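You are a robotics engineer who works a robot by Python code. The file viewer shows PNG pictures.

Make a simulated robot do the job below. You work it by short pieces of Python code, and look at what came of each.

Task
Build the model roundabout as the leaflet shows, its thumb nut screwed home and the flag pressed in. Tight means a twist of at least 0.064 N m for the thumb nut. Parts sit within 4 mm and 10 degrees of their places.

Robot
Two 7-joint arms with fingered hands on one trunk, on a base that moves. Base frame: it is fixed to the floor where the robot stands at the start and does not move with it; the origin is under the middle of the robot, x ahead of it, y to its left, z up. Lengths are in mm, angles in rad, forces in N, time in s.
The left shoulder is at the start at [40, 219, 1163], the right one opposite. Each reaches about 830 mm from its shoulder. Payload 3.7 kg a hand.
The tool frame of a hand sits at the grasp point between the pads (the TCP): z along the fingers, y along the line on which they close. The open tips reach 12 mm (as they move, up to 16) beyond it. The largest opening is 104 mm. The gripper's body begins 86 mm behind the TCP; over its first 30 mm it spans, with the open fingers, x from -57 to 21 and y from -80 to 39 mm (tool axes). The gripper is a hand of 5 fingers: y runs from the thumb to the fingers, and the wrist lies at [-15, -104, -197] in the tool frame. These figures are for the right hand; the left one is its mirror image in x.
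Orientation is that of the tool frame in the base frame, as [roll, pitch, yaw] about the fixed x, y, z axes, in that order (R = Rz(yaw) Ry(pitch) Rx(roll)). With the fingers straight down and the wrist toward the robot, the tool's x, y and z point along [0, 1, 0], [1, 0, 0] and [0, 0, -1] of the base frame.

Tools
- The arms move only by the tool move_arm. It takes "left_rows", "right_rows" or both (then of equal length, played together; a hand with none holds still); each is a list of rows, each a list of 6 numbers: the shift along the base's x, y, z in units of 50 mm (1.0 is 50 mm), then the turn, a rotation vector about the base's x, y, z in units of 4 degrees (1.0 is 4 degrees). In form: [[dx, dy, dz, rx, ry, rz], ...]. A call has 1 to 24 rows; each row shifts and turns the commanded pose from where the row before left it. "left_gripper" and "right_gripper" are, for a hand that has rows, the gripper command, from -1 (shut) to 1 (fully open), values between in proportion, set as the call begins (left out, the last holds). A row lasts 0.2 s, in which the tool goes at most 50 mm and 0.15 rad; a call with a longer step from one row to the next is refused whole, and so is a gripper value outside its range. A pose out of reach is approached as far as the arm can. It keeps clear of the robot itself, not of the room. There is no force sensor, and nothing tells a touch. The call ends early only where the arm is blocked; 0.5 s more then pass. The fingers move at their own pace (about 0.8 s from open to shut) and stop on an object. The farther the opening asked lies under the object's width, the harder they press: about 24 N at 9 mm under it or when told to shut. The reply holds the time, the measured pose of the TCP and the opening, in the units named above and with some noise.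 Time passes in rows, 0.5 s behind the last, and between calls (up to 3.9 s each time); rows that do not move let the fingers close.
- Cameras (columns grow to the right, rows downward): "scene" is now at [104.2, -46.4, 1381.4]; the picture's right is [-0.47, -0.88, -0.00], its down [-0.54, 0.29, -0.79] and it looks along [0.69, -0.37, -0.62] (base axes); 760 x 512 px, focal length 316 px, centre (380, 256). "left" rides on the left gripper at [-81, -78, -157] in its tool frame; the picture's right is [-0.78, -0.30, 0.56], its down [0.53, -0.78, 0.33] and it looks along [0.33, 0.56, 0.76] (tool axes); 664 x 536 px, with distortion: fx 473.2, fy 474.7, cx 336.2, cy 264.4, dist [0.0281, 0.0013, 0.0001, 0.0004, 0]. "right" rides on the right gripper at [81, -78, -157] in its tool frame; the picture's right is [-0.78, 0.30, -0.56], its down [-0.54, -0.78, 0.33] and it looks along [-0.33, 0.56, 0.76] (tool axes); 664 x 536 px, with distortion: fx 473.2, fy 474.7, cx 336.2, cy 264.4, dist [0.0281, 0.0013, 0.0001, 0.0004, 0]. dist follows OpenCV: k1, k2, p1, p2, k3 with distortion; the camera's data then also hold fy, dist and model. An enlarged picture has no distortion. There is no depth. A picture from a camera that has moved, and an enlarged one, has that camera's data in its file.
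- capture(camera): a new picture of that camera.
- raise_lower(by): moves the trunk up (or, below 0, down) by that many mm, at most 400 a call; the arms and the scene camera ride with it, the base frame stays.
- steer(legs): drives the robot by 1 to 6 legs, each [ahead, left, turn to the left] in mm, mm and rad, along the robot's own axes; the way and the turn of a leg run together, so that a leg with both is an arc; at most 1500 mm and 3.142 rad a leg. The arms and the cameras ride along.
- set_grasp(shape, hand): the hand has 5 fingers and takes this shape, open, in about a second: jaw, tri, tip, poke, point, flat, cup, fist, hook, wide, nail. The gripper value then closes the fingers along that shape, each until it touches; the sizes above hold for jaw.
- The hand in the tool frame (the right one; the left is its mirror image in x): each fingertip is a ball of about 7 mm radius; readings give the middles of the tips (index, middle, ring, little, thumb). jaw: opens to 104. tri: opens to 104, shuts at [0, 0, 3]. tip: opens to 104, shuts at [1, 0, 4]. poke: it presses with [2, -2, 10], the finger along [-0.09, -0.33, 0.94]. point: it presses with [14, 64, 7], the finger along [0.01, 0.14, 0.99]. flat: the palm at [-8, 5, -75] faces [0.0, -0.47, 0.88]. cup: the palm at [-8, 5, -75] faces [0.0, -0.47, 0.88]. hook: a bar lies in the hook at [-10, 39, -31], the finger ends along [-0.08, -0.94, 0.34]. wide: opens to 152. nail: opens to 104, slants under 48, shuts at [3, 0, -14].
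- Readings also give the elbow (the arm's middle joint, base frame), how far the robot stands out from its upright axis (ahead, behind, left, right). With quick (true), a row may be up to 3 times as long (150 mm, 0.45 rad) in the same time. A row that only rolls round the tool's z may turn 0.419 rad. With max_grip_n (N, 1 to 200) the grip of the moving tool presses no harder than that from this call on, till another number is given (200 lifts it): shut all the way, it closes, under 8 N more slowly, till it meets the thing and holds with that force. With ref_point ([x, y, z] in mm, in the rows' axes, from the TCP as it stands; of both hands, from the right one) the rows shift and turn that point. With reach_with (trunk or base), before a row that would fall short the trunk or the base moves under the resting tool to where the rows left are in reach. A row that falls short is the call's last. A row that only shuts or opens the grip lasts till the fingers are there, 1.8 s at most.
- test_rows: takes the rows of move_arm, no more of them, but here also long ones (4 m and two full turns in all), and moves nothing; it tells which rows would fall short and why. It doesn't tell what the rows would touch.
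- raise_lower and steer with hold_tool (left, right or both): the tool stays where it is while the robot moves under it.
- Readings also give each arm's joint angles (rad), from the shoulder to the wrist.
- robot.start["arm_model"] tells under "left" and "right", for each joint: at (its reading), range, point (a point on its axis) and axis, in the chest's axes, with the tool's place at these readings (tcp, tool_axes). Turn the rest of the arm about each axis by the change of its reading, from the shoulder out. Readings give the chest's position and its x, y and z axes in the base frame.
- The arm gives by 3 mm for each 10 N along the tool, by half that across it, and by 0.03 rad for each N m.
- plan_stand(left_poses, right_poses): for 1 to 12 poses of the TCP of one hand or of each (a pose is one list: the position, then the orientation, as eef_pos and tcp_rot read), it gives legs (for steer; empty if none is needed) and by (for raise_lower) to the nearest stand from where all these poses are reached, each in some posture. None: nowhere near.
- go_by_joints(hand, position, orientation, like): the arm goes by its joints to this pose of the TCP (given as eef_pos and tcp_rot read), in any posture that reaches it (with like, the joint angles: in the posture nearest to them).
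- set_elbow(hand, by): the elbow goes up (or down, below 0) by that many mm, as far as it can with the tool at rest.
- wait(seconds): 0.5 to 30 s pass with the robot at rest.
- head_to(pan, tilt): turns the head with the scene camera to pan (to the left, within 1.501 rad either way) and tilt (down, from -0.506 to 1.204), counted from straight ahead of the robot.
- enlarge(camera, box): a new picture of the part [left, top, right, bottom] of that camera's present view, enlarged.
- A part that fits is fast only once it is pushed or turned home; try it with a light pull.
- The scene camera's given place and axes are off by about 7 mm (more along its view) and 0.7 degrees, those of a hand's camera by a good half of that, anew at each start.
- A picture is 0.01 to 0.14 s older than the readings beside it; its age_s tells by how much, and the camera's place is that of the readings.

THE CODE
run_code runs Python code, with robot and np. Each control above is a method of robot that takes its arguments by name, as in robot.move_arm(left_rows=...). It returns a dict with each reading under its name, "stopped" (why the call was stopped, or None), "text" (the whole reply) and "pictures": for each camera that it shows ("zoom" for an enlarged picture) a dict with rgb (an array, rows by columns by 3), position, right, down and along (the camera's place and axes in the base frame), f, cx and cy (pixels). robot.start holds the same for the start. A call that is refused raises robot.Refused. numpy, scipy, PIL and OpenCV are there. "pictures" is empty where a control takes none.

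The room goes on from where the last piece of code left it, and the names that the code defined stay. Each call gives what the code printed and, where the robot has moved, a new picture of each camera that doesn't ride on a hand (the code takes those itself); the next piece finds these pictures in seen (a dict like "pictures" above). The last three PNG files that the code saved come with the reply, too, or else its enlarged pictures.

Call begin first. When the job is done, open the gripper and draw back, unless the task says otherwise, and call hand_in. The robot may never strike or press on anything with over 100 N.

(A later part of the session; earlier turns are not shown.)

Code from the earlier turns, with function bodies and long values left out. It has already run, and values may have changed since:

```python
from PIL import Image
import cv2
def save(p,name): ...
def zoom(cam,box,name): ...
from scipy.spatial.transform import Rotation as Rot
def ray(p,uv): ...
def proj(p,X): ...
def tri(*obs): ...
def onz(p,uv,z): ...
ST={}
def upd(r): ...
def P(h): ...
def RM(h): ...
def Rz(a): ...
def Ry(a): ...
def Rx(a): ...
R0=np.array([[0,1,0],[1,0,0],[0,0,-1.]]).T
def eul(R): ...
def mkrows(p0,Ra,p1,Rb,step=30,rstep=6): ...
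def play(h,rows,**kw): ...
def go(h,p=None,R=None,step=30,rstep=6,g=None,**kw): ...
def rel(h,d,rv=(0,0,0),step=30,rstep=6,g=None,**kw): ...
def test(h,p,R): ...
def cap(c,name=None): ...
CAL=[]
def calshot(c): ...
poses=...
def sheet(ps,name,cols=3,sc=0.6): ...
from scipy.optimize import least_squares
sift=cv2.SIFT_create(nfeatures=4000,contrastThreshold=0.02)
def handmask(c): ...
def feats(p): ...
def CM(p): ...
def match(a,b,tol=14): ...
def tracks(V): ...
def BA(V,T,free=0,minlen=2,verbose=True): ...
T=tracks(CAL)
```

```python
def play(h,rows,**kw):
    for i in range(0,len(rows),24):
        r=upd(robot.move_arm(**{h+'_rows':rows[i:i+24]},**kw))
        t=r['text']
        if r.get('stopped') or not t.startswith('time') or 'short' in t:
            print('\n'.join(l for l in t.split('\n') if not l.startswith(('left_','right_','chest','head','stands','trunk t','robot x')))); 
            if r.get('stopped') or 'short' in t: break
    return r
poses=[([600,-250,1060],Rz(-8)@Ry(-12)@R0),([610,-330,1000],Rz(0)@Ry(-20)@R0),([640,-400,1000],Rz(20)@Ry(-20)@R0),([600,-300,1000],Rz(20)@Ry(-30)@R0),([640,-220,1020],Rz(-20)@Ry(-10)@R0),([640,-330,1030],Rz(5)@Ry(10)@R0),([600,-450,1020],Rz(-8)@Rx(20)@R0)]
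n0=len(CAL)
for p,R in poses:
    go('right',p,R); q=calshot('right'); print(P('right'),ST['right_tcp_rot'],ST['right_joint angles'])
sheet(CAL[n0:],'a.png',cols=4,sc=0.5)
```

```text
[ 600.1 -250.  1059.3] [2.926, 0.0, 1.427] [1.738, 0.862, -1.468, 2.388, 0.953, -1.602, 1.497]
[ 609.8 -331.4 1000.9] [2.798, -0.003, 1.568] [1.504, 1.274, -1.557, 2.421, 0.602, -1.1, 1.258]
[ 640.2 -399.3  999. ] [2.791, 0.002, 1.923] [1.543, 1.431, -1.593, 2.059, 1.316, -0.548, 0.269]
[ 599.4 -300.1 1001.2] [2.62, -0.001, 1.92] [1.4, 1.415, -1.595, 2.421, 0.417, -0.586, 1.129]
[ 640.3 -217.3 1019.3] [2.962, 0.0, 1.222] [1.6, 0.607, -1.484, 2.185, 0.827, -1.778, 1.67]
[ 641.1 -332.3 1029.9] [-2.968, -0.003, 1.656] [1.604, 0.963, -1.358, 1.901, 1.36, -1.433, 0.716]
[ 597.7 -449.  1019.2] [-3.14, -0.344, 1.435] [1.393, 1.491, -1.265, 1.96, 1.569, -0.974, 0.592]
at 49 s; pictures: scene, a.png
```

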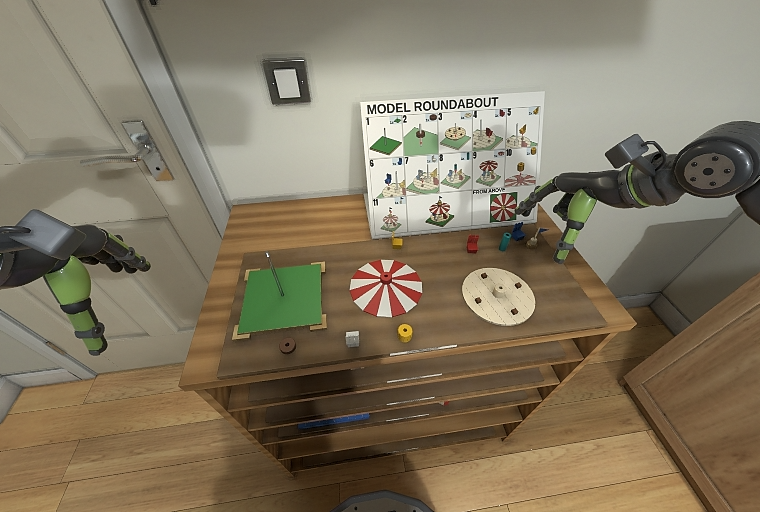

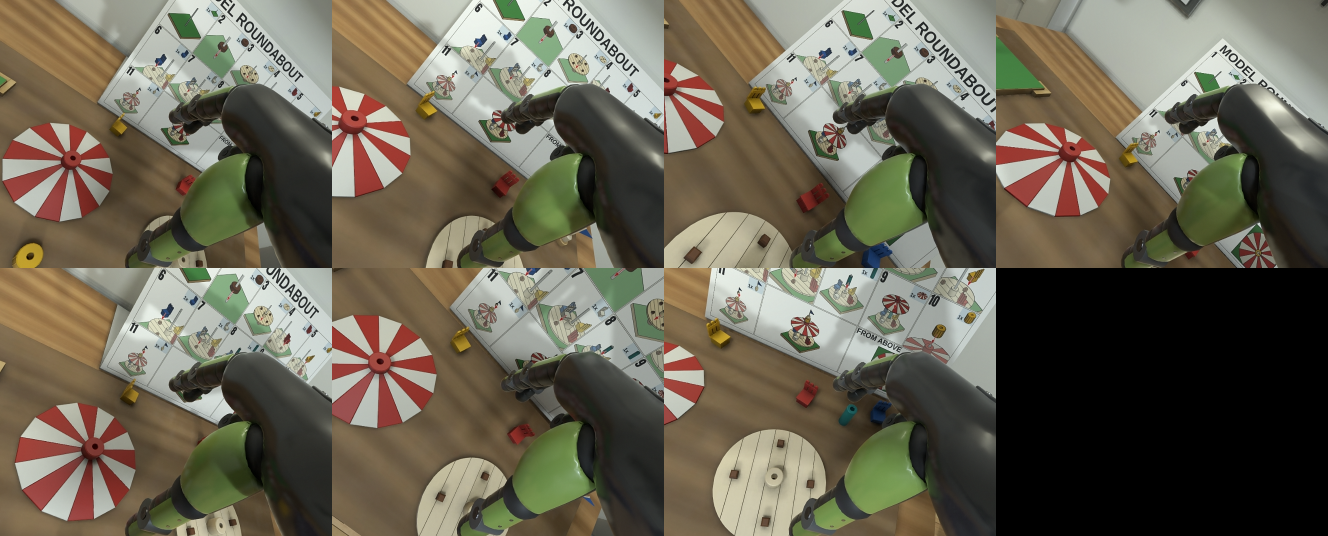

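```python
go('right',[500,-560,1080],Rz(-8)@R0)
n0=len(CAL)
calshot('scene')
for box in ([355,85,555,245],[330,180,560,340]):
    z=robot.enlarge(camera='scene',box=box)['pictures']['zoom']; z['cam']='scene'; z['zoom']=True; CAL.append(z)
go('left',[560,0,1080],Rz(-30)@R0)
poses=[([600,-200,1050],Rz(-40)@R0),([610,-200,1020],Rz(-50)@Ry(-20)@R0),([620,-270,1010],Rz(-30)@Ry(-15)@R0),([620,-130,1050],Rz(-70)@Ry(-15)@R0),([640,-200,1030],Rz(-40)@Rx(-20)@R0),([640,-260,1030],Rz(-60)@Ry(10)@R0),([600,-160,1040],Rz(-55)@Ry(-30)@R0)]
for p,R in poses:
    t=test('left',p,R)
    if not t.startswith('every'): print(p,t[:300]); continue
    go('left',p,R); q=calshot('left'); print(P('left'),ST['left_tcp_rot'],ST['left_joint angles'])
sheet(CAL[n0+3:],'a.png',cols=4,sc=0.5)
```

```text
[ 599.7 -199.8 1047.9] [3.141, 0.004, 0.864] [1.599, 0.206, -1.321, 1.868, -2.04, 1.492, -2.075]
[ 609.3 -199.2 1022.2] [2.796, 0.003, 0.705] [1.431, 0.393, -1.395, 2.112, -2.463, 1.19, -2.065]
[ 620.7 -269.  1008.6] [2.875, -0.003, 1.047] [1.463, 0.014, -1.44, 1.801, -2.543, 1.518, -1.801]
[ 618.5 -130.1 1050.8] [2.88, 0.004, 0.347] [1.471, 0.656, -1.274, 2.044, -1.817, 0.948, -2.787]
[ 640.  -201.8 1028.2] [3.139, 0.348, 0.872] [1.487, 0.365, -1.316, 1.751, -1.89, 1.134, -2.183]
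[ 641.  -259.7 1031.5] [-2.964, 0.004, 0.521] [1.648, -0.009, -1.403, 1.316, -1.726, 1.319, -2.71]
[ 599.9 -159.4 1039.8] [2.612, -0.002, 0.611] [1.351, 0.621, -1.368, 2.302, -2.611, 0.997, -2.086]
at 70 s; pictures: scene, a.png
```

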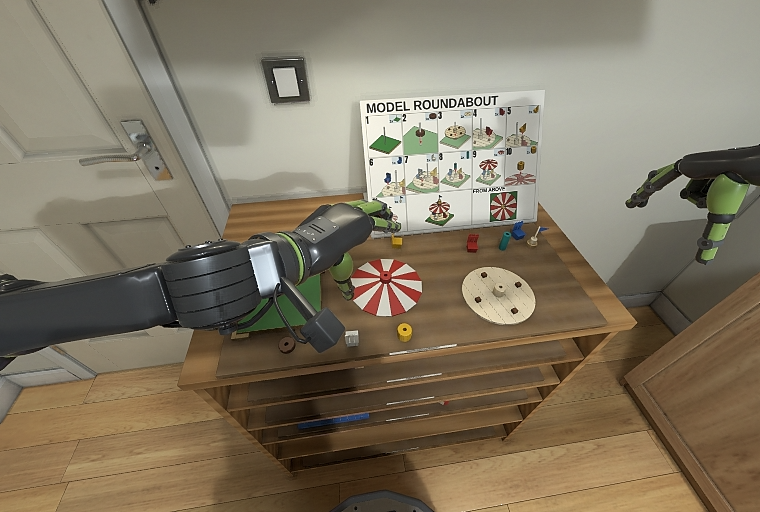

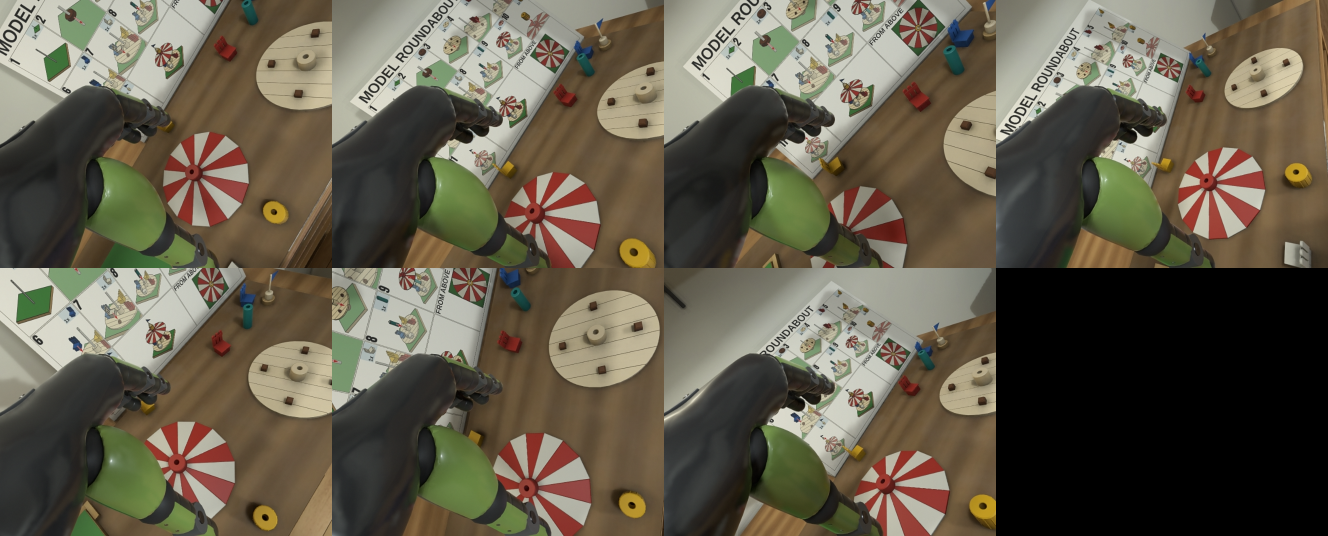

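```python
go('left',[560,0,1080],Rz(-30)@R0)
go('left',[580,180,1060],Rz(-30)@R0)
import time
def BA(V,T,free=0,minlen=2,verbose=True,x0=None):
    T=[t for t in T if len(t)>=minlen]
    cams=sorted(set(p['cam'] for p in V)); nV=len(V)
    ti=np.array([k for k,t in enumerate(T) for _ in t]); vi=np.array([i for t in T for i,_ in t]); xn=np.array([V[i]['xn'][a] for t in T for i,a in t])
    fs=np.array([min(V[i]['f'],900) for i in vi]); ci=np.array([cams.index(p['cam']) for p in V])
    C0=np.array([CM(p) for p in V]);O0=np.array([p['position'] for p in V]); h=np.c_[xn,np.ones(len(xn))]
    import scipy.sparse as sp
    Sm=sp.csr_matrix((np.ones(len(ti)),(ti,np.arange(len(ti)))))
    def solve(x):
        e=x[:6*len(cams)].reshape(-1,6)[ci]
        if free: e=e+x[6*len(cams):].reshape(-1,6)
        Cs=C0@Rot.from_rotvec(e[:,3:]/1000).as_matrix(); Os=O0+np.einsum('nij,nj->ni',C0,e[:,:3])
        d=np.einsum('nij,nj->ni',Cs[vi],h); d/=np.linalg.norm(d,axis=1)[:,None]
        M=(np.eye(3)-d[:,:,None]*d[:,None,:])
        A=(Sm@M.reshape(-1,9)).reshape(-1,3,3);b=Sm@np.einsum('nij,nj->ni',M,Os[vi])
        X=np.linalg.solve(A+1e-9*np.eye(3),b[:,:,None])[:,:,0]
        c=np.einsum('nji,nj->ni',Cs[vi],X[ti]-Os[vi]); return X,(c[:,:2]/c[:,2:]-xn)*fs[:,None]
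    x=np.zeros(6*len(cams)+(6*nV if free else 0)); keep=np.ones(len(xn),bool)
    if x0: x[:6*len(cams)]=np.concatenate([x0[c] for c in cams])
    pri=np.r_[np.tile([4,4,4,7,7,7.],len(cams)),np.tile([free,free,free,2*free,2*free,2*free],nV if free else 0)]
    def rob(r): return np.sign(r)*np.sqrt(2*(np.sqrt(1+r*r)-1))
    for it,th in enumerate([5,2.5,1.5,1.5]):
        s=least_squares(lambda x:np.r_[rob((solve(x)[1][keep]).ravel()/0.4),x/pri],x,x_scale=pri,max_nfev=8); x=s.x
        X,res=solve(x); e=np.linalg.norm(res,axis=1); bad=np.zeros(len(T),bool); bad[ti[e>th]]=True; keep=~bad[ti]
    cov=np.linalg.inv(s.jac.T@s.jac)
    if verbose:
        print('tracks',(~bad).sum(),'of',len(T),'rms',np.sqrt((res[keep]**2).mean()),'per view',[int((keep&(vi==k)).sum()) for k in range(nV)])
        for k,c in enumerate(cams): print(c,np.round(x[6*k:6*k+6],2).tolist(),'+-',np.round(np.sqrt(np.diag(cov))[6*k:6*k+6],2).tolist())
        if free: print(np.array2string(x[6*len(cams):].reshape(-1,6),precision=2))
    return {c:x[6*k:6*k+6] for k,c in enumerate(cams)},X[~bad]
t0=time.time()
T=tracks(CAL); print(len(T),time.time()-t0)
E,X=BA(CAL,T,minlen=3); print(time.time()-t0); E2,X=BA(CAL,T,free=0.5,minlen=3,x0=E);print(time.time()-t0)
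```

```text
1788 19.811583042144775
tracks 585 of 1055 rms 0.5615346371662655 per view [111, 56, 75, 130, 10, 60, 117, 109, 132, 21, 137, 69, 125, 91, 264, 96, 93, 200, 150, 174, 128, 94, 202]
left [-3.72, -7.08, 5.16, -14.91, -1.71, -11.27] +- [0.16, 0.17, 0.11, 0.34, 0.27, 0.24]
right [-1.09, 3.24, 7.21, -2.36, 2.75, -1.47] +- [0.19, 0.16, 0.11, 0.37, 0.38, 0.23]
scene [11.6, -4.28, 1.28, -10.17, -7.2, 3.96] +- [0.59, 0.84, 0.4, 1.13, 0.77, 0.31]
22.771321058273315
tracks 840 of 1055 rms 0.2376827509615405 per view [162, 100, 123, 235, 27, 94, 195, 222, 219, 51, 209, 128, 174, 138, 399, 147, 174, 335, 278, 254, 193, 157, 285]
left [-4.56, -2.13, 5.86, -5.04, -4.46, -8.14] +- [0.51, 0.52, 0.75, 0.95, 0.96, 1.05]
right [-1.99, 1.16, 5.37, -3.47, 4.01, -0.06] +- [0.5, 0.45, 0.7, 0.92, 0.88, 1.01]
scene [5.15, 0.79, 2.73, -1.28, -0.77, 6.06] +- [0.79, 0.86, 1.27, 1.24, 1.15, 1.16]
[[ 0.8   0.36  0.2  -0.65  0.21  1.2 ]
 [-0.26 -0.48  1.22  0.8  -0.09 -0.43]
 [ 0.69 -0.14  0.32  0.28  1.06 -0.79]
 [-0.27 -0.16 -0.64  0.96 -0.79 -0.46]
 [-0.55 -0.05 -0.95  0.61 -1.19 -0.02]
 [-0.66 -0.25  0.12  0.09 -0.98  0.02]
 [-0.1   0.8  -0.55 -0.35  0.29  0.16]
 [ 0.91  0.43  0.87 -0.46 -0.25  1.15]
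 [ 0.11 -0.46 -0.57 -0.16  1.46 -0.91]
 [-0.3   0.24  0.1  -0.94 -0.23  0.4 ]
 [ 0.18  0.38 -0.25 -0.08  0.77  0.35]
 [ 0.12 -0.49  0.42  0.61 -0.34 -0.91]
 [-0.7  -0.17 -0.2  -0.75  0.14  0.24]
 [-0.05  0.19 -0.02  0.15  0.12 -0.09]
 [ 0.07 -0.21 -0.   -0.24 -0.08  0.17]
 [ 0.07  0.04  0.07  0.07 -0.06  0.04]
 [-0.59  0.22  0.04 -1.   -1.32  0.28]
 [-0.08 -0.67  0.52  1.33  1.39 -0.47]
 [ 0.08 -0.04  0.9   0.23  0.45  0.33]
 [ 0.63  0.78  0.11 -1.39  0.13 -0.84]
 [-0.44 -0.88 -0.8   0.26 -0.54 -0.67]
 [ 0.13 -0.09 -0.68 -0.67  0.22  0.72]
 [ 0.2   0.66 -0.    1.14 -0.42  0.47]]
49.201295137405396
at 74 s; pictures: scene
```

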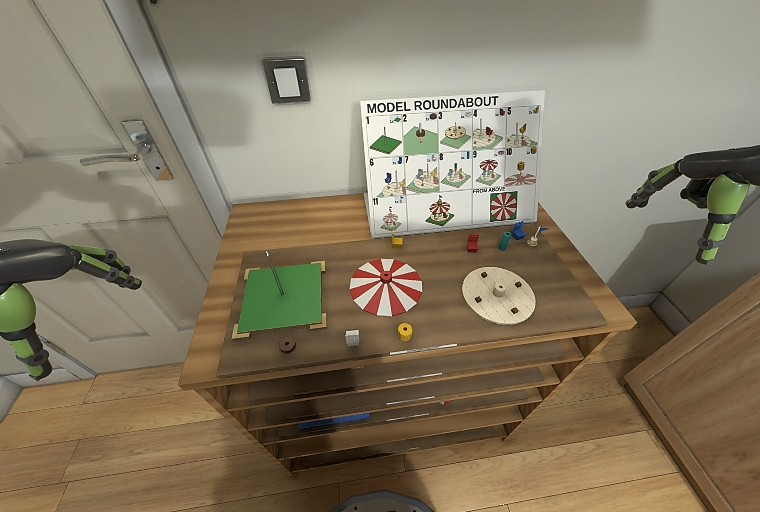

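```python
EC={k:v.copy() for k,v in E2.items()}
def fix(p,c):
    q={k:v for k,v in p.items()}; e=EC[c]; C=CM(p)
    q['position']=p['position']+C@e[:3]; C=C@Rot.from_rotvec(e[3:]/1000).as_matrix()
    q['right'],q['down'],q['along']=C.T; q['cam']=c; q['raw']=p
    if c!='scene': q['P']=P(c);q['R']=RM(c)
    return q
def cap(c,name=None):
    p=fix(robot.capture(camera=c)['pictures'][c],c)
    if name: save(p,name)
    return p
def zoomb(c,box,name=None):
    p=fix(robot.enlarge(camera=c,box=[float(b) for b in box])['pictures']['zoom'],c)
    if name: save(p,name)
    return p
def look(c,X,mag=6,name=None,p=None):
    p=p or cap(c); H,W=p['rgb'].shape[:2]; u,v=proj(p,X); w,h=W/mag/2,H/mag/2
    u=np.clip(u,w,W-w);v=np.clip(v,h,H-h)
    return zoomb(c,[round(u-w),round(v-h),round(u+w),round(v+h)],name)
sc=cap('scene')
Z1=look('scene',[700,0,930],4,'a.png',sc)
Z2=look('scene',[600,-120,870],3,'b.png',sc)
Z3=look('scene',[690,-470,870],3,'c.png',sc)
print({k:v for k,v in Z1.items() if k not in('rgb','raw')})
```

```text
{'position': array([ 294. ,  -83.3, 1367.8]), 'right': array([-0.3, -1. , -0. ]), 'down': array([-0.7,  0.2, -0.7]), 'along': array([ 0.7, -0.2, -0.7]), 'f': 1262.4, 'cx': 812.0, 'cy': 160.0, 'age_s': 0.021, 'cam': 'scene'}
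at 74 s; pictures: a.png, b.png, c.png
```

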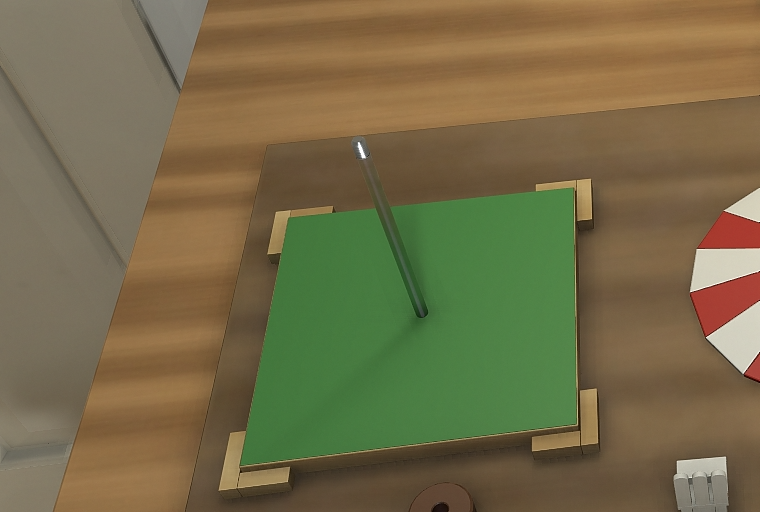

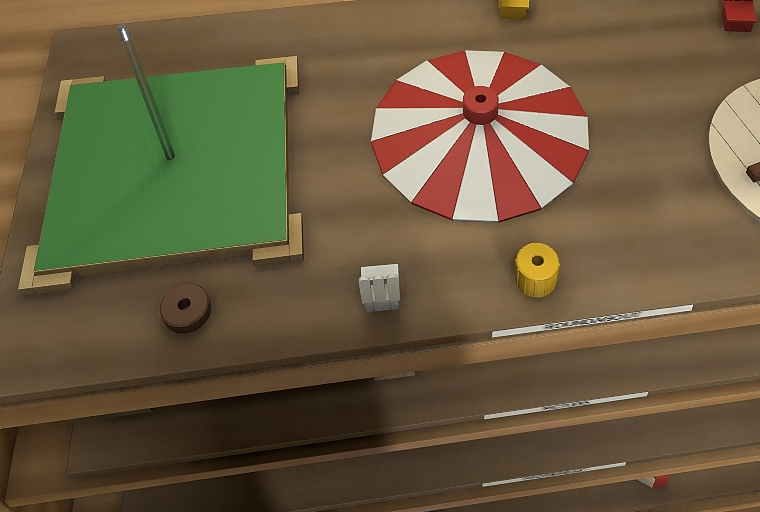

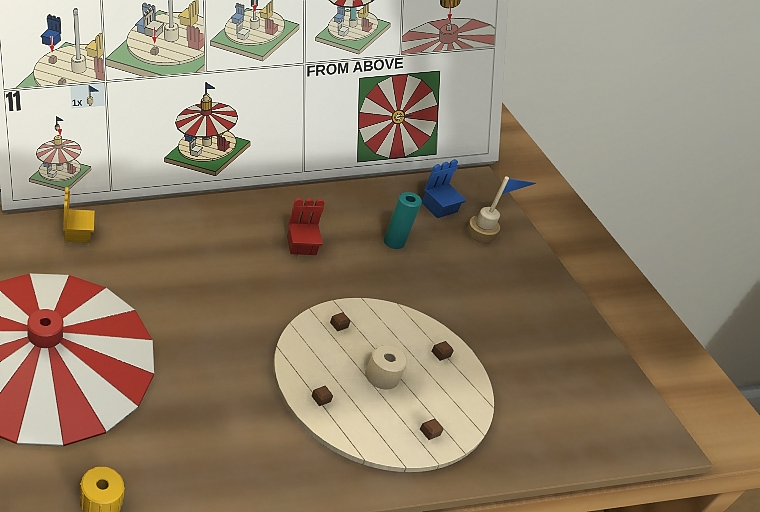

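```python
zoomb('scene',[436,104,546,156],'a.png');zoomb('scene',[366,150,476,200],'b.png');zoomb('scene',[420,178,530,232],'c.png');
```

```text
at 74 s; pictures: a.png, b.png, c.png
```

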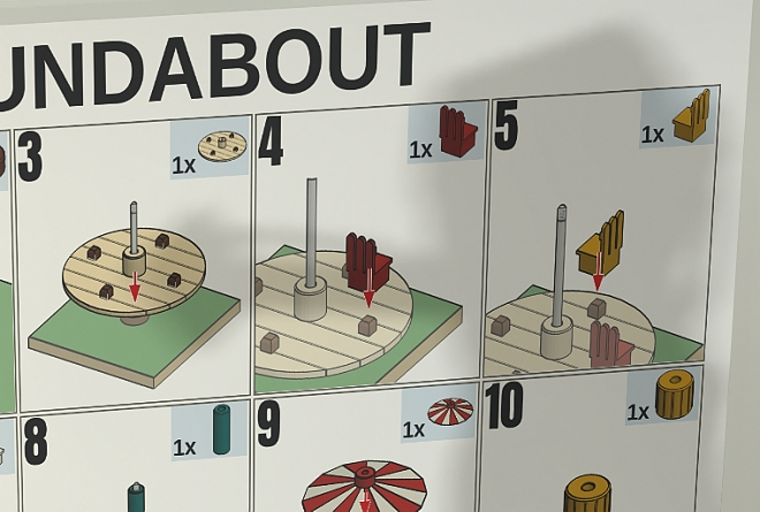

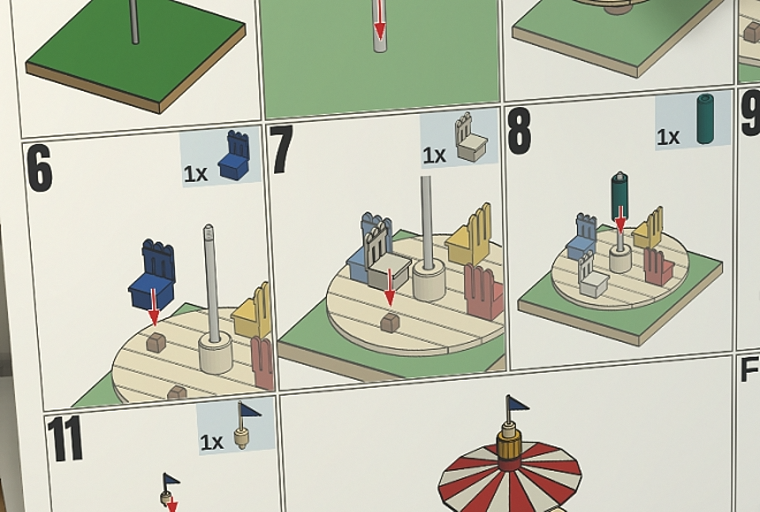

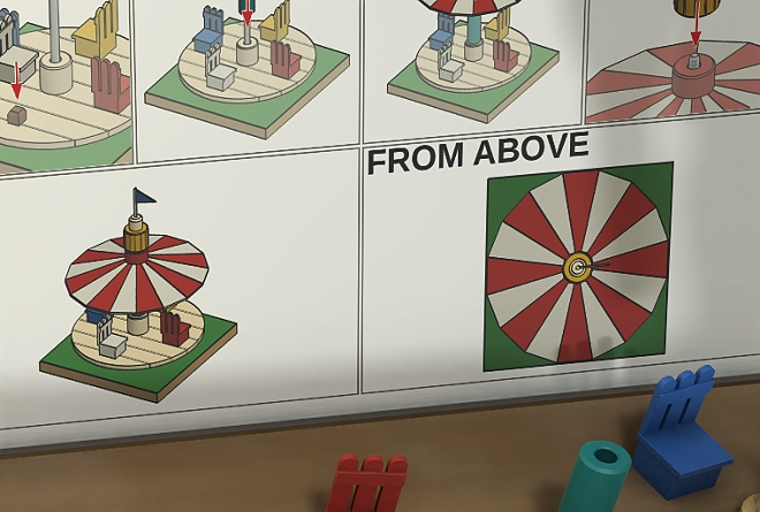

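```python
def grip(h,g,n=3,**kw):
    r=play(h,[[0]*6]*n,**{h+'_gripper':g},**kw); return ST[h+'_grip_width']
def gw(w): return 2*w/104-1
go('right',[600,-330,1040],Rz(-8)@R0)
ims=[];ims2=[]
for shape,w in (('tri',28),('tri',18),('tip',20),('tip',3)):
    if ST['right_shape']!=shape: upd(robot.set_grasp(shape=shape,hand='right'))
    grip('right',gw(w)); print(shape,w,ST['right_grip_width'],ST['right_fingertips'])
    ims.append(cap('right')); ims2.append(look('scene',P('right')+[0,0,50],3))
sheet(ims,'a.png',2,0.8); sheet(ims2,'b.png',2,0.7)
```

```text
tri 28 27.3 [[9.5, 21.1, 3.5], [-8.6, 20.9, 3.6], [-25.6, -7.9, -54.6], [-36.5, -9.3, -62.0], [-0.4, -21.6, 2.9]]
tri 18 16.6 [[9.4, 16.2, 4.4], [-8.9, 16.3, 4.3], [-24.2, -7.2, -55.2], [-35.6, -7.6, -61.8], [0.0, -16.6, 3.0]]
tip 20 18.1 [[0.7, 17.4, 4.0], [-9.5, -4.3, -47.3], [-24.2, -7.2, -55.2], [-36.0, -8.0, -60.4], [0.0, -17.6, 2.9]]
tip 3 3.8 [[1.0, 7.9, 4.0], [-9.5, -4.3, -47.3], [-25.9, -7.1, -56.5], [-35.6, -8.4, -61.9], [-0.9, -9.3, 2.9]]
at 86 s; pictures: scene, a.png, b.png
```

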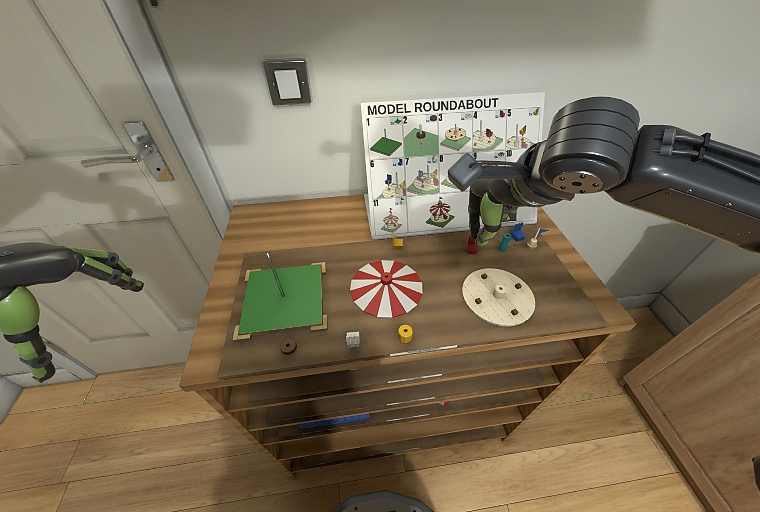

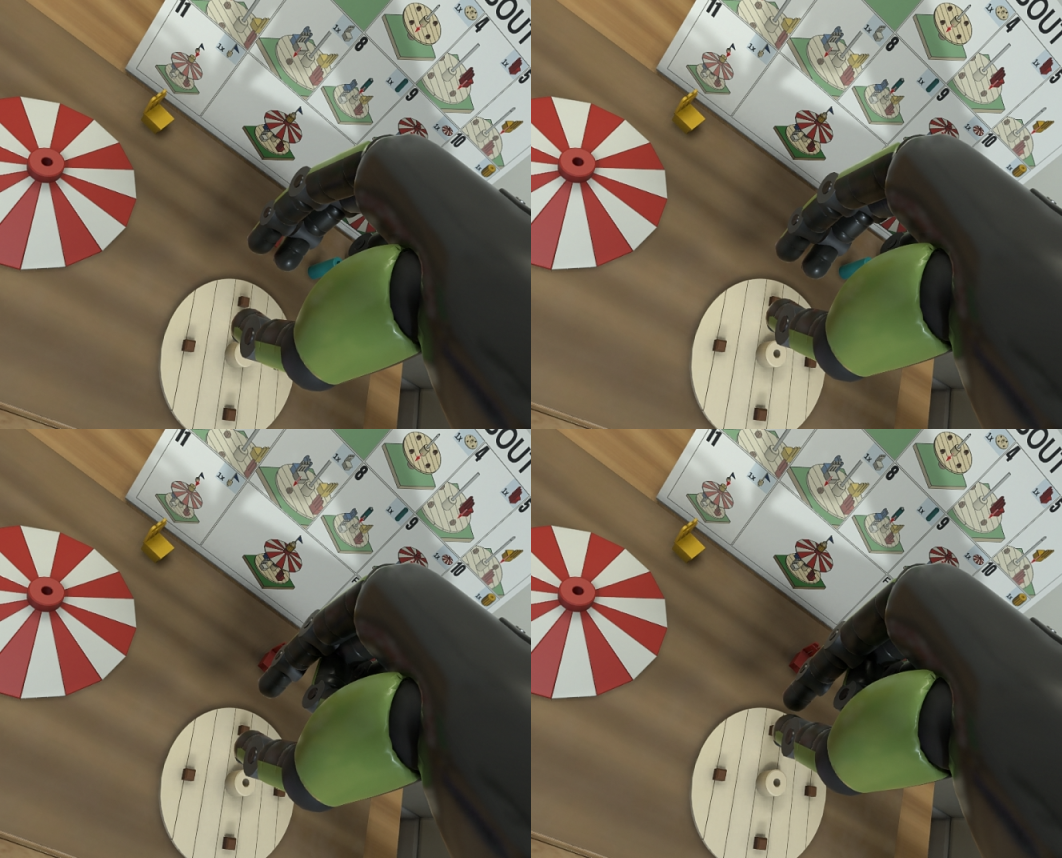

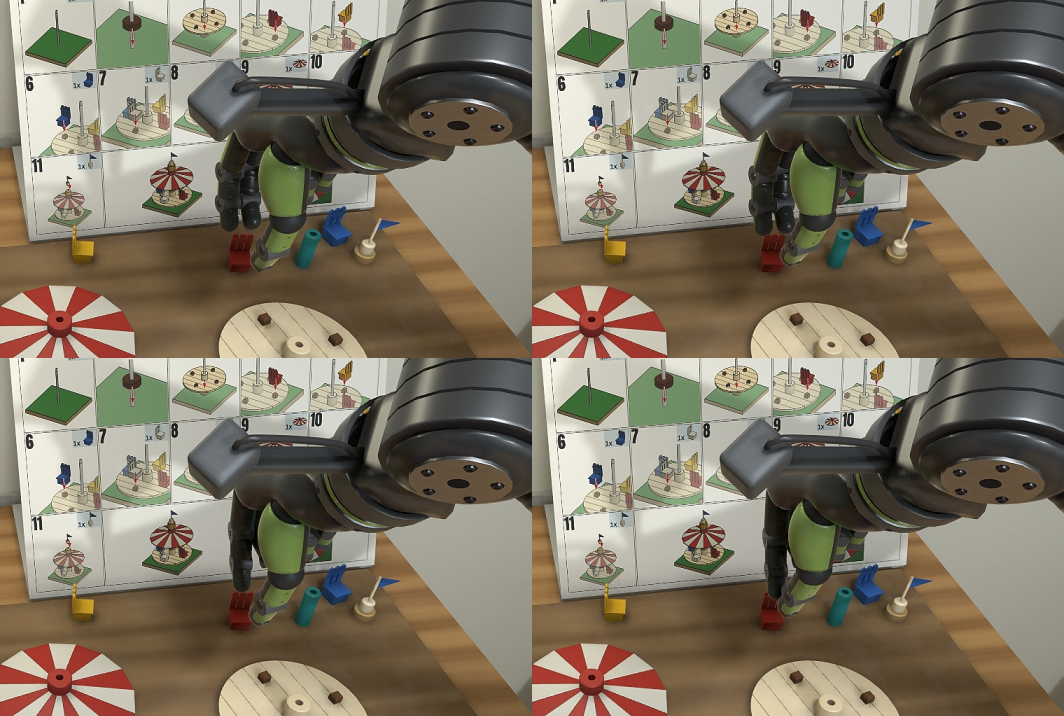

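```python
upd(robot.set_grasp(shape='tri',hand='right')); grip('right',gw(48))
RS=Rz(-8)@R0
go('right',[590,-60,1040],RS)
go('right',[600,-20,950],RS)
upd(robot.wait(seconds=0.5))
p1=cap('right','a.png'); W1=look('right',[605,0,868],6,'b.png',p1)
s1=cap('scene'); W1s=look('scene',[605,0,868],6,'c.png',s1)
print(P('right'),ST['right_joint angles'])
```

```text
[600.9 -20.6 948.8] [1.642, 0.054, -1.689, 1.911, 0.984, -1.628, 1.871]
at 93 s; pictures: scene, a.png, b.png, c.png
```

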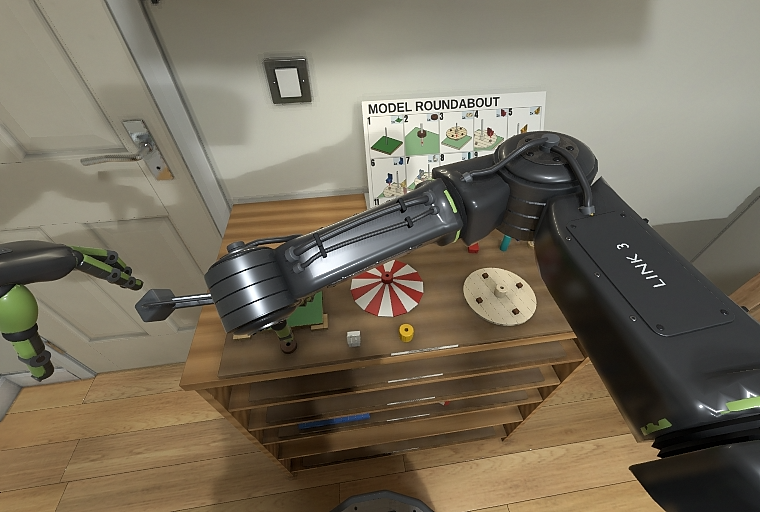

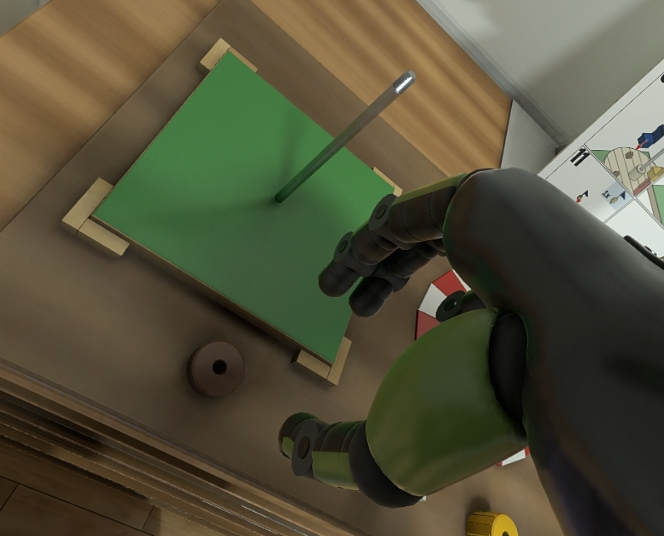

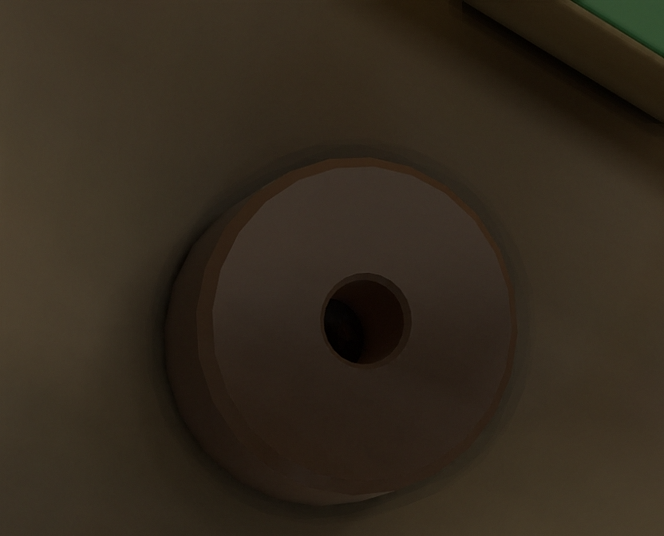

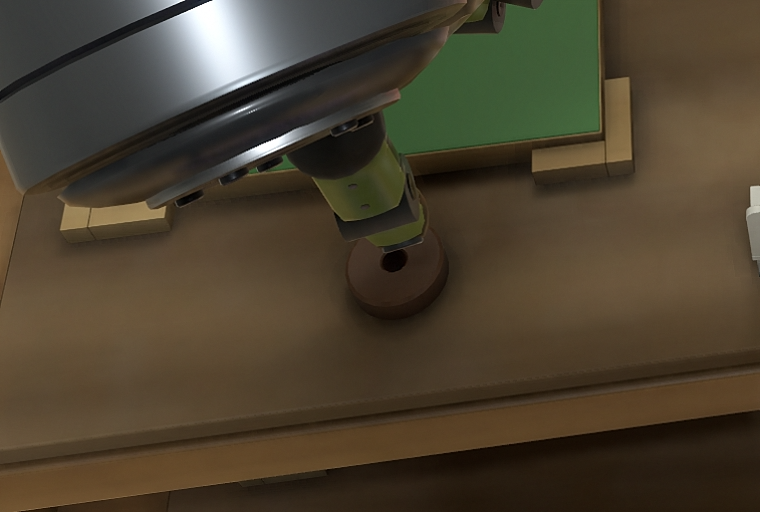

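```python
def gam(p,g=0.6):
    return (255*(p['rgb']/255.)**g).astype(np.uint8)
PT1=zoomb('right',[350,35,461,125],'a.png'); PF1=zoomb('right',[225,155,336,245],'b.png')
print(tri((W1,(366,320)),(W1s,(394,260))))
print('pole top',tri((p1,(410,76)),(Z1,(359,143))),'foot',tri((p1,(279,199)),(Z1,(421,313))))
for n,a,b in (('c1',(92,215),(243,466)),('c2',(333,363),(577,424)),('c3',(228,52),(288,218))):
    print(n,tri((p1,a),(Z1,b)))
pl=cap('left','c.png')
```

```text
(array([602. ,  -4.1, 869. ]), [0.2, 0.2])
pole top (array([711. ,  -5.7, 990.4]), [0.4, 0.4]) foot (array([709.8,  -5.3, 873.1]), [0.3, 0.3])
c1 (array([650.4,  79.3, 867.1]), [0.6, 0.6])
c2 (array([626.9, -68.1, 870.2]), [0.4, 0.4])
c3 (array([795.1,  56.9, 871. ]), [0.5, 0.5])
at 93 s; pictures: a.png, b.png, c.png
```

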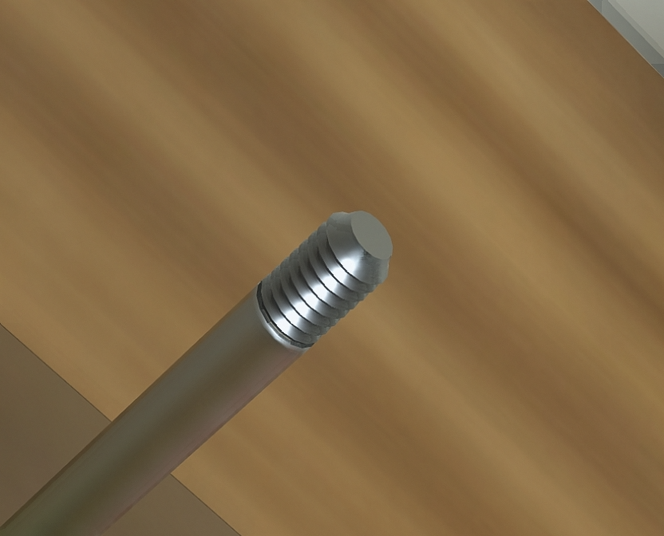

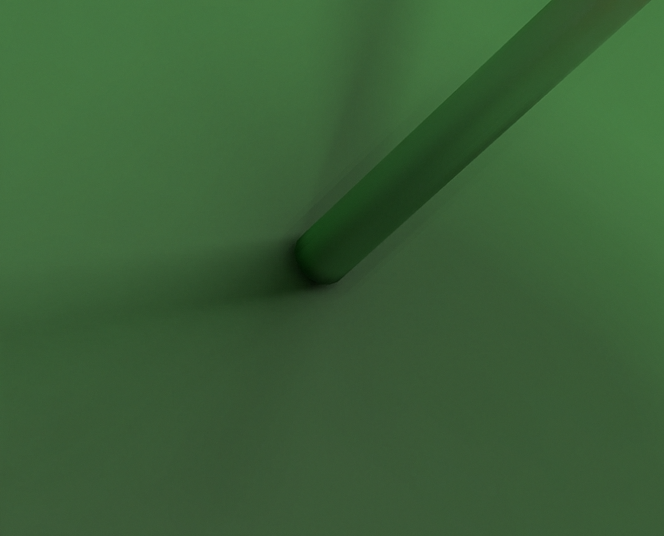

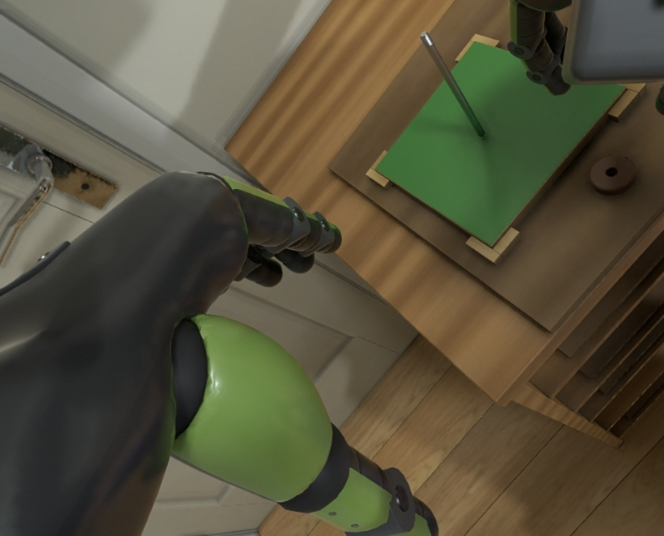

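```python
POLE=np.array([710.5,-5.5,990.4])
CT={}; 
for c in('left','right'):
    vs=[p for p in CAL if p['cam']==c]
    cs=[fix(p,c) for p in vs]
    CT[c]=(np.mean([p['R'].T@(q['position']-p['P']) for p,q in zip(vs,cs)],0),Rot.from_matrix([p['R'].T@CM(q) for p,q in zip(vs,cs)]).mean().as_matrix())
    print(c,CT[c][0])
def fakecam(c,Pp,R):
    p=dict([q for q in CAL if q['cam']==c][0]); p['position']=Pp+R@CT[c][0]; p['right'],p['down'],p['along']=(R@CT[c][1]).T; return p
def RT(yaw,tilt=0,pitch=0): return Rz(yaw)@R0@Ry(tilt)@Rx(pitch)
print(RT(0,22).T@[0,0,1])
RL=Rz(-68)@Ry(-15)@R0
PL=np.array([600,265,1070])-RL@CT['left'][0]
print(PL,proj(fakecam('left',PL,RL),[POLE,POLE-[0,0,120],[602,-4,869]]))
print(test('left',PL,RL))
print(test('right',[600,-20,930],RT(20,22)))
print(test('right',[711,-5,1010],RT(20,22)))
```

```text
left [ -78.1  -71.2 -154.7]
right [  79.9  -75.9 -152. ]
[ 0.4  0.  -0.9]
[713.2 193.4 939. ] [[353.3 -17.2]
 [454.8 134.6]
 [636.6  58.8]]
left hand would fall short: row 1, 2, 3 (row 1: joint 7 at its end (1 is at the shoulder); short by 9.0 mm and 0.035 rad; another posture of the arm reaches the last pose; with reach_with the robot looks for a place from which the rows are in reach)
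left fingertips at the last pose, as now bent (base frame): [[728.0, 137.0, 953.0], [744.0, 142.0, 952.0], [760.0, 149.0, 957.0], [771.0, 162.0, 974.0], [691.0, 244.0, 924.0]]
every row is in reach
right fingertips at the last pose, as now bent (base frame): [[625.0, -1.0, 931.0], [631.0, -17.0, 925.0], [608.0, -65.0, 974.0], [611.0, -77.0, 974.0], [569.0, -30.0, 928.0]]
every row is in reach
right fingertips at the last pose, as now bent (base frame): [[736.0, 14.0, 1011.0], [742.0, -2.0, 1005.0], [719.0, -50.0, 1054.0], [722.0, -62.0, 1054.0], [680.0, -15.0, 1008.0]]
at 93 s; pictures: scene
```

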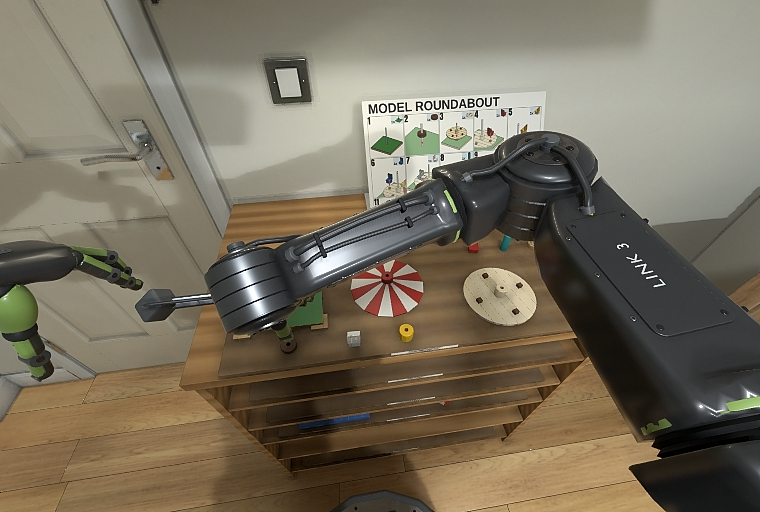

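```python
AM=robot.start['arm_model']
def chest():
    A=np.array(ST['chest axes']); 
    return np.array(ST['chest position']),A.T
def FK(h,q,ch=None,allp=False):
    m=AM[h]; R=np.eye(3); t=np.zeros(3); pts=[]
    for i in range(7):
        a=np.array(m['axis'][i]);a/=np.linalg.norm(a); p=np.array(m['point'][i]); pts.append(R@p+t)
        Ri=Rot.from_rotvec(a*(q[i]-m['at'][i])).as_matrix()
        t=R@(p-Ri@p)+t; R=R@Ri
    c,A=ch or chest()
    o=(c+A@(R@np.array(m['tcp'])+t),A@R@np.array(m['tool_axes']).T)
    return o+(np.array(pts)@A.T+c,) if allp else o
for h in('left','right'):
    a,b=FK(h,ST[h+'_joint angles']); print(a-P(h),np.degrees(Rot.from_matrix(b@RM(h).T).as_rotvec()))
def IK(h,p,R,q0=None,ch=None,w=3.0):
    q0=np.array(ST[h+'_joint angles'] if q0 is None else q0); rg=np.array(AM[h]['range']); ch=ch or chest()
    def f(q):
        a,b=FK(h,q,ch); return np.r_[a-p,200*Rot.from_matrix(b@R.T).as_rotvec(),0.3*w*(q-q0),w*((q-rg.mean(1))/(np.ptp(rg,axis=1)/2))**8]
    s=least_squares(f,np.clip(q0,rg[:,0]+.01,rg[:,1]-.01),bounds=(rg[:,0],rg[:,1]),max_nfev=40)
    return s.x,np.linalg.norm(s.fun[:6]),np.minimum(s.x-rg[:,0],rg[:,1]-s.x).min()
for yaw in(-30,-45,-60):
  for up in(15,30,45):
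    for roll in(-20,0,20):
        RL=Rz(yaw)@Ry(-up)@Rx(roll)@R0
        PL=np.array([600,265,1060])-RL@CT['left'][0]
        q,e,m=IK('left',PL,RL); uv=proj(fakecam('left',PL,RL),[POLE,POLE-[0,0,120]])
        if e<2 and uv[:,1].min()>0: print(yaw,up,roll,PL,np.round(q,2).tolist(),round(m,2),uv.ravel())
```

```text
[-1.3  1.7  1.5] [-0.1 -0.3  0. ]
[-1.6  0.9  1.5] [-0.  -0.  -0.1]
-30 45 -20 [759.2 196.7 988.7] [1.66, 1.4, -2.07, 1.69, -2.53, -0.47, -2.08] 0.33 [732.  153.  785.9 371.9]
-45 30 -20 [718.9 175.  946.6] [2.03, 1.24, -2.56, 1.63, -2.86, -0.63, -1.7] 0.0 [512.5  79.7 548.4 258.3]
-45 45 -20 [736.1 157.8 988.7] [1.8, 1.29, -2.26, 1.61, -2.66, -0.71, -1.95] 0.2 [557.8 201.8 616.2 383.4]
-45 45 0 [ 768.2  207.3 1001. ] [1.85, 1.41, -2.21, 1.71, -2.63, -0.41, -2.18] 0.23 [733.1  66.5 853.7 273.6]
-60 45 -20 [703.7 126.3 988.7] [1.84, 1.18, -2.35, 1.55, -2.74, -0.93, -1.9] 0.13 [428.6 245.8 491.2 409.5]
-60 45 0 [ 747.5  165.7 1001. ] [1.93, 1.29, -2.34, 1.63, -2.73, -0.66, -2.09] 0.14 [566.2 160.1 675.  327. ]
-60 45 20 [ 776.5  211.9 1026.5] [1.92, 1.43, -2.21, 1.75, -2.66, -0.38, -2.38] 0.2 [739.   10.  946.5 186.6]
at 93 s; pictures: none, as the robot has not moved
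```

```python
go('right',[590,-30,960],RT(20,22))
upd(robot.set_grasp(shape='fist',hand='left'))
RL=Rz(-47)@Ry(-43)@Rx(-20)@R0
PL=np.array([725,190,990.])
print(test('left',PL,RL)[:200])
go('left',PL,RL)
go('right',[570,-40,990])
upd(robot.set_grasp(shape='tip',hand='right')); grip('right',gw(46))
go('right',[600,-8,930],RT(20,22))
upd(robot.wait(seconds=0.5))
print(P('left'),ST['left_joint angles'],P('right'),ST['right_joint angles'],ST['right_fingertips'])
pl=cap('left','a.png'); pr=cap('right','b.png')
```

```text
left hand would fall short: row 1, 2, 3 (row 1: joint 7 at its end (1 is at the shoulder); short by 9.0 mm and 0.052 rad; another posture of the arm reaches the last pose; with reach_with the robot lo
time: 97.7
left hand out of reach, approached as far as the arm can: row 3 (row 3: joint 7 at its end (1 is at the shoulder); short by 9.0 mm and 0.052 rad)
left joints allow a turn about the tool's z of: [0.0, -6.109]
go: off by [-104.5   -6.6   50.4] [30.1 15.7 16.7]
[ 619.3  183.9 1039.9] [1.421, 1.651, -1.25, 2.248, -1.449, 0.846, -3.0] [601.1  -8.  929.2] [1.452, 0.396, -1.641, 1.997, 0.895, -0.962, 1.44] [[0.3, 30.0, 4.5], [-9.0, -4.1, -47.3], [-24.7, -6.5, -55.0], [-35.9, -7.2, -61.4], [0.4, -31.0, 3.6]]
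at 103 s; pictures: scene, a.png, b.png
```

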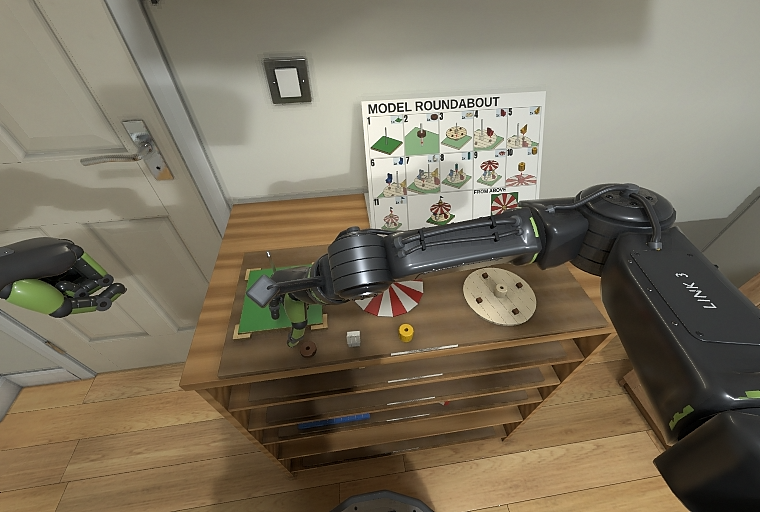

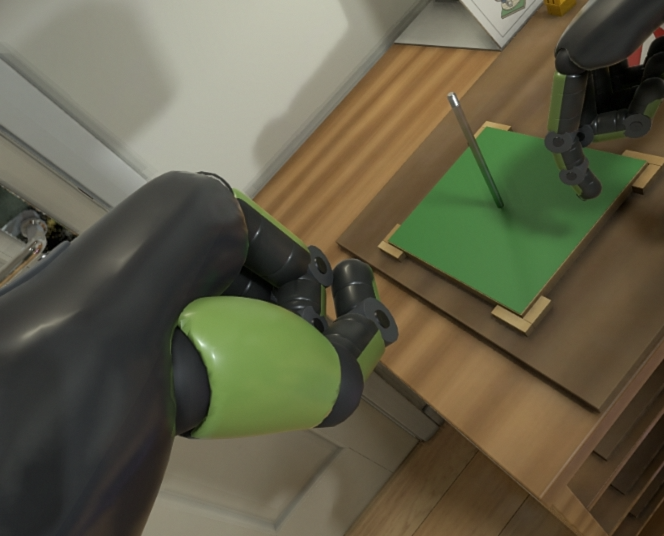

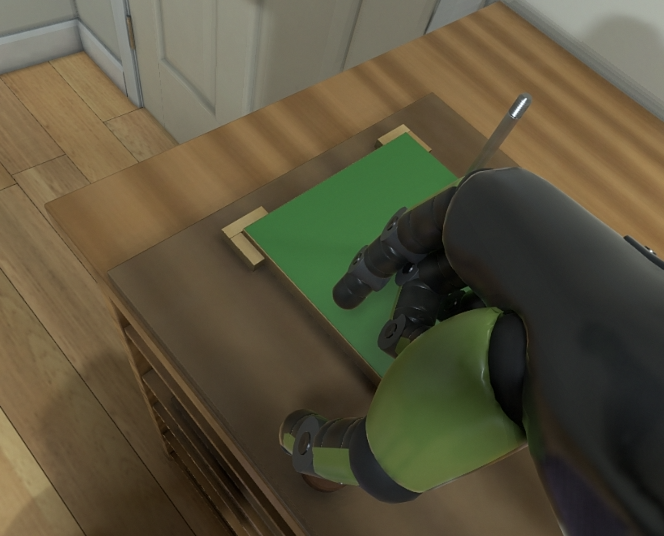

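```python
s=cap('scene'); print(proj(s,[602,-4.1,869]),proj(pr,[602,-4.1,869]),proj(pl,[602,-4.1,869]))
z=zoomb('scene',[240,290,366,375],'a.png'); 
z2=zoomb('right',[260,430,390,535],'b.png')
print(onz(s,(308,348),869))
```

```text
[288.1 344.4] [302.4 383.7] [644.1 238.9]
[585.1 -36.3 869. ]
at 103 s; pictures: a.png, b.png
```

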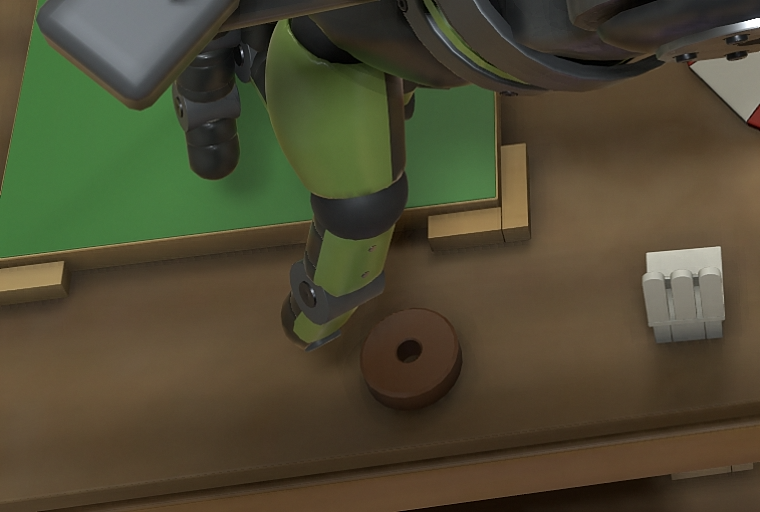

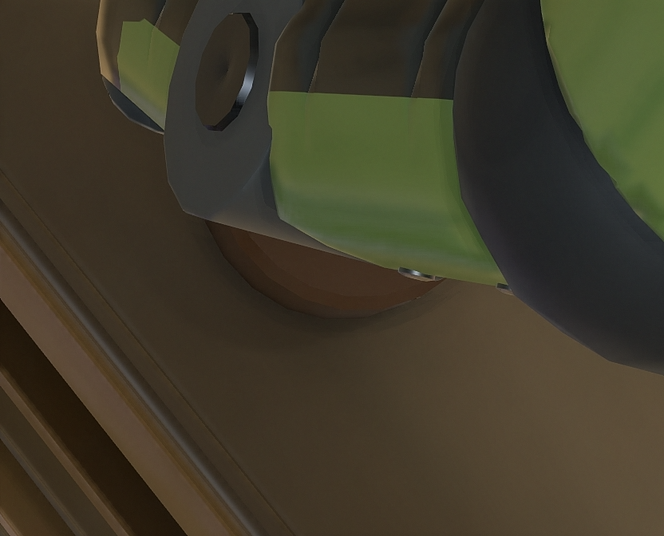

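```python
def path(h,wps,step=30,rstep=6):
    p,R=P(h),RM(h);rows=[]
    for a,b in wps: rows+=mkrows(p,R,a,b,step,rstep); p,R=np.array(a,float),b
    return rows
def tpath(h,wps): 
    t=robot.test_rows(**{h+'_rows':path(h,wps,100,20)})['text']; return t.split('\n')[0]
for wp in ([([680,230,1040],Rz(-15)@Ry(-30)@R0),([720,200,1010],Rz(-20)@Ry(-50)@Rx(-20)@R0),(PL,RL)],[([680,200,1040],Rz(-10)@Ry(-20)@R0),([720,170,1010],Rz(-10)@Ry(-45)@R0),(PL,RL)]):
    print(tpath('left',wp))
```

```text
left hand would fall short: row 4 (row 4: joint 3, 5 at its end (1 is at the shoulder); short by 17.0 mm and 0.14 rad; another posture of the arm reaches the last pose; with reach_with the robot looks for a place from which the rows are in reach)
left hand would fall short: row 4 (row 4: joint 5 at its end (1 is at the shoulder); short by 27.0 mm and 0.209 rad; another posture of the arm reaches the last pose; with reach_with the robot looks for a place from which the rows are in reach)
at 103 s; pictures: scene
```

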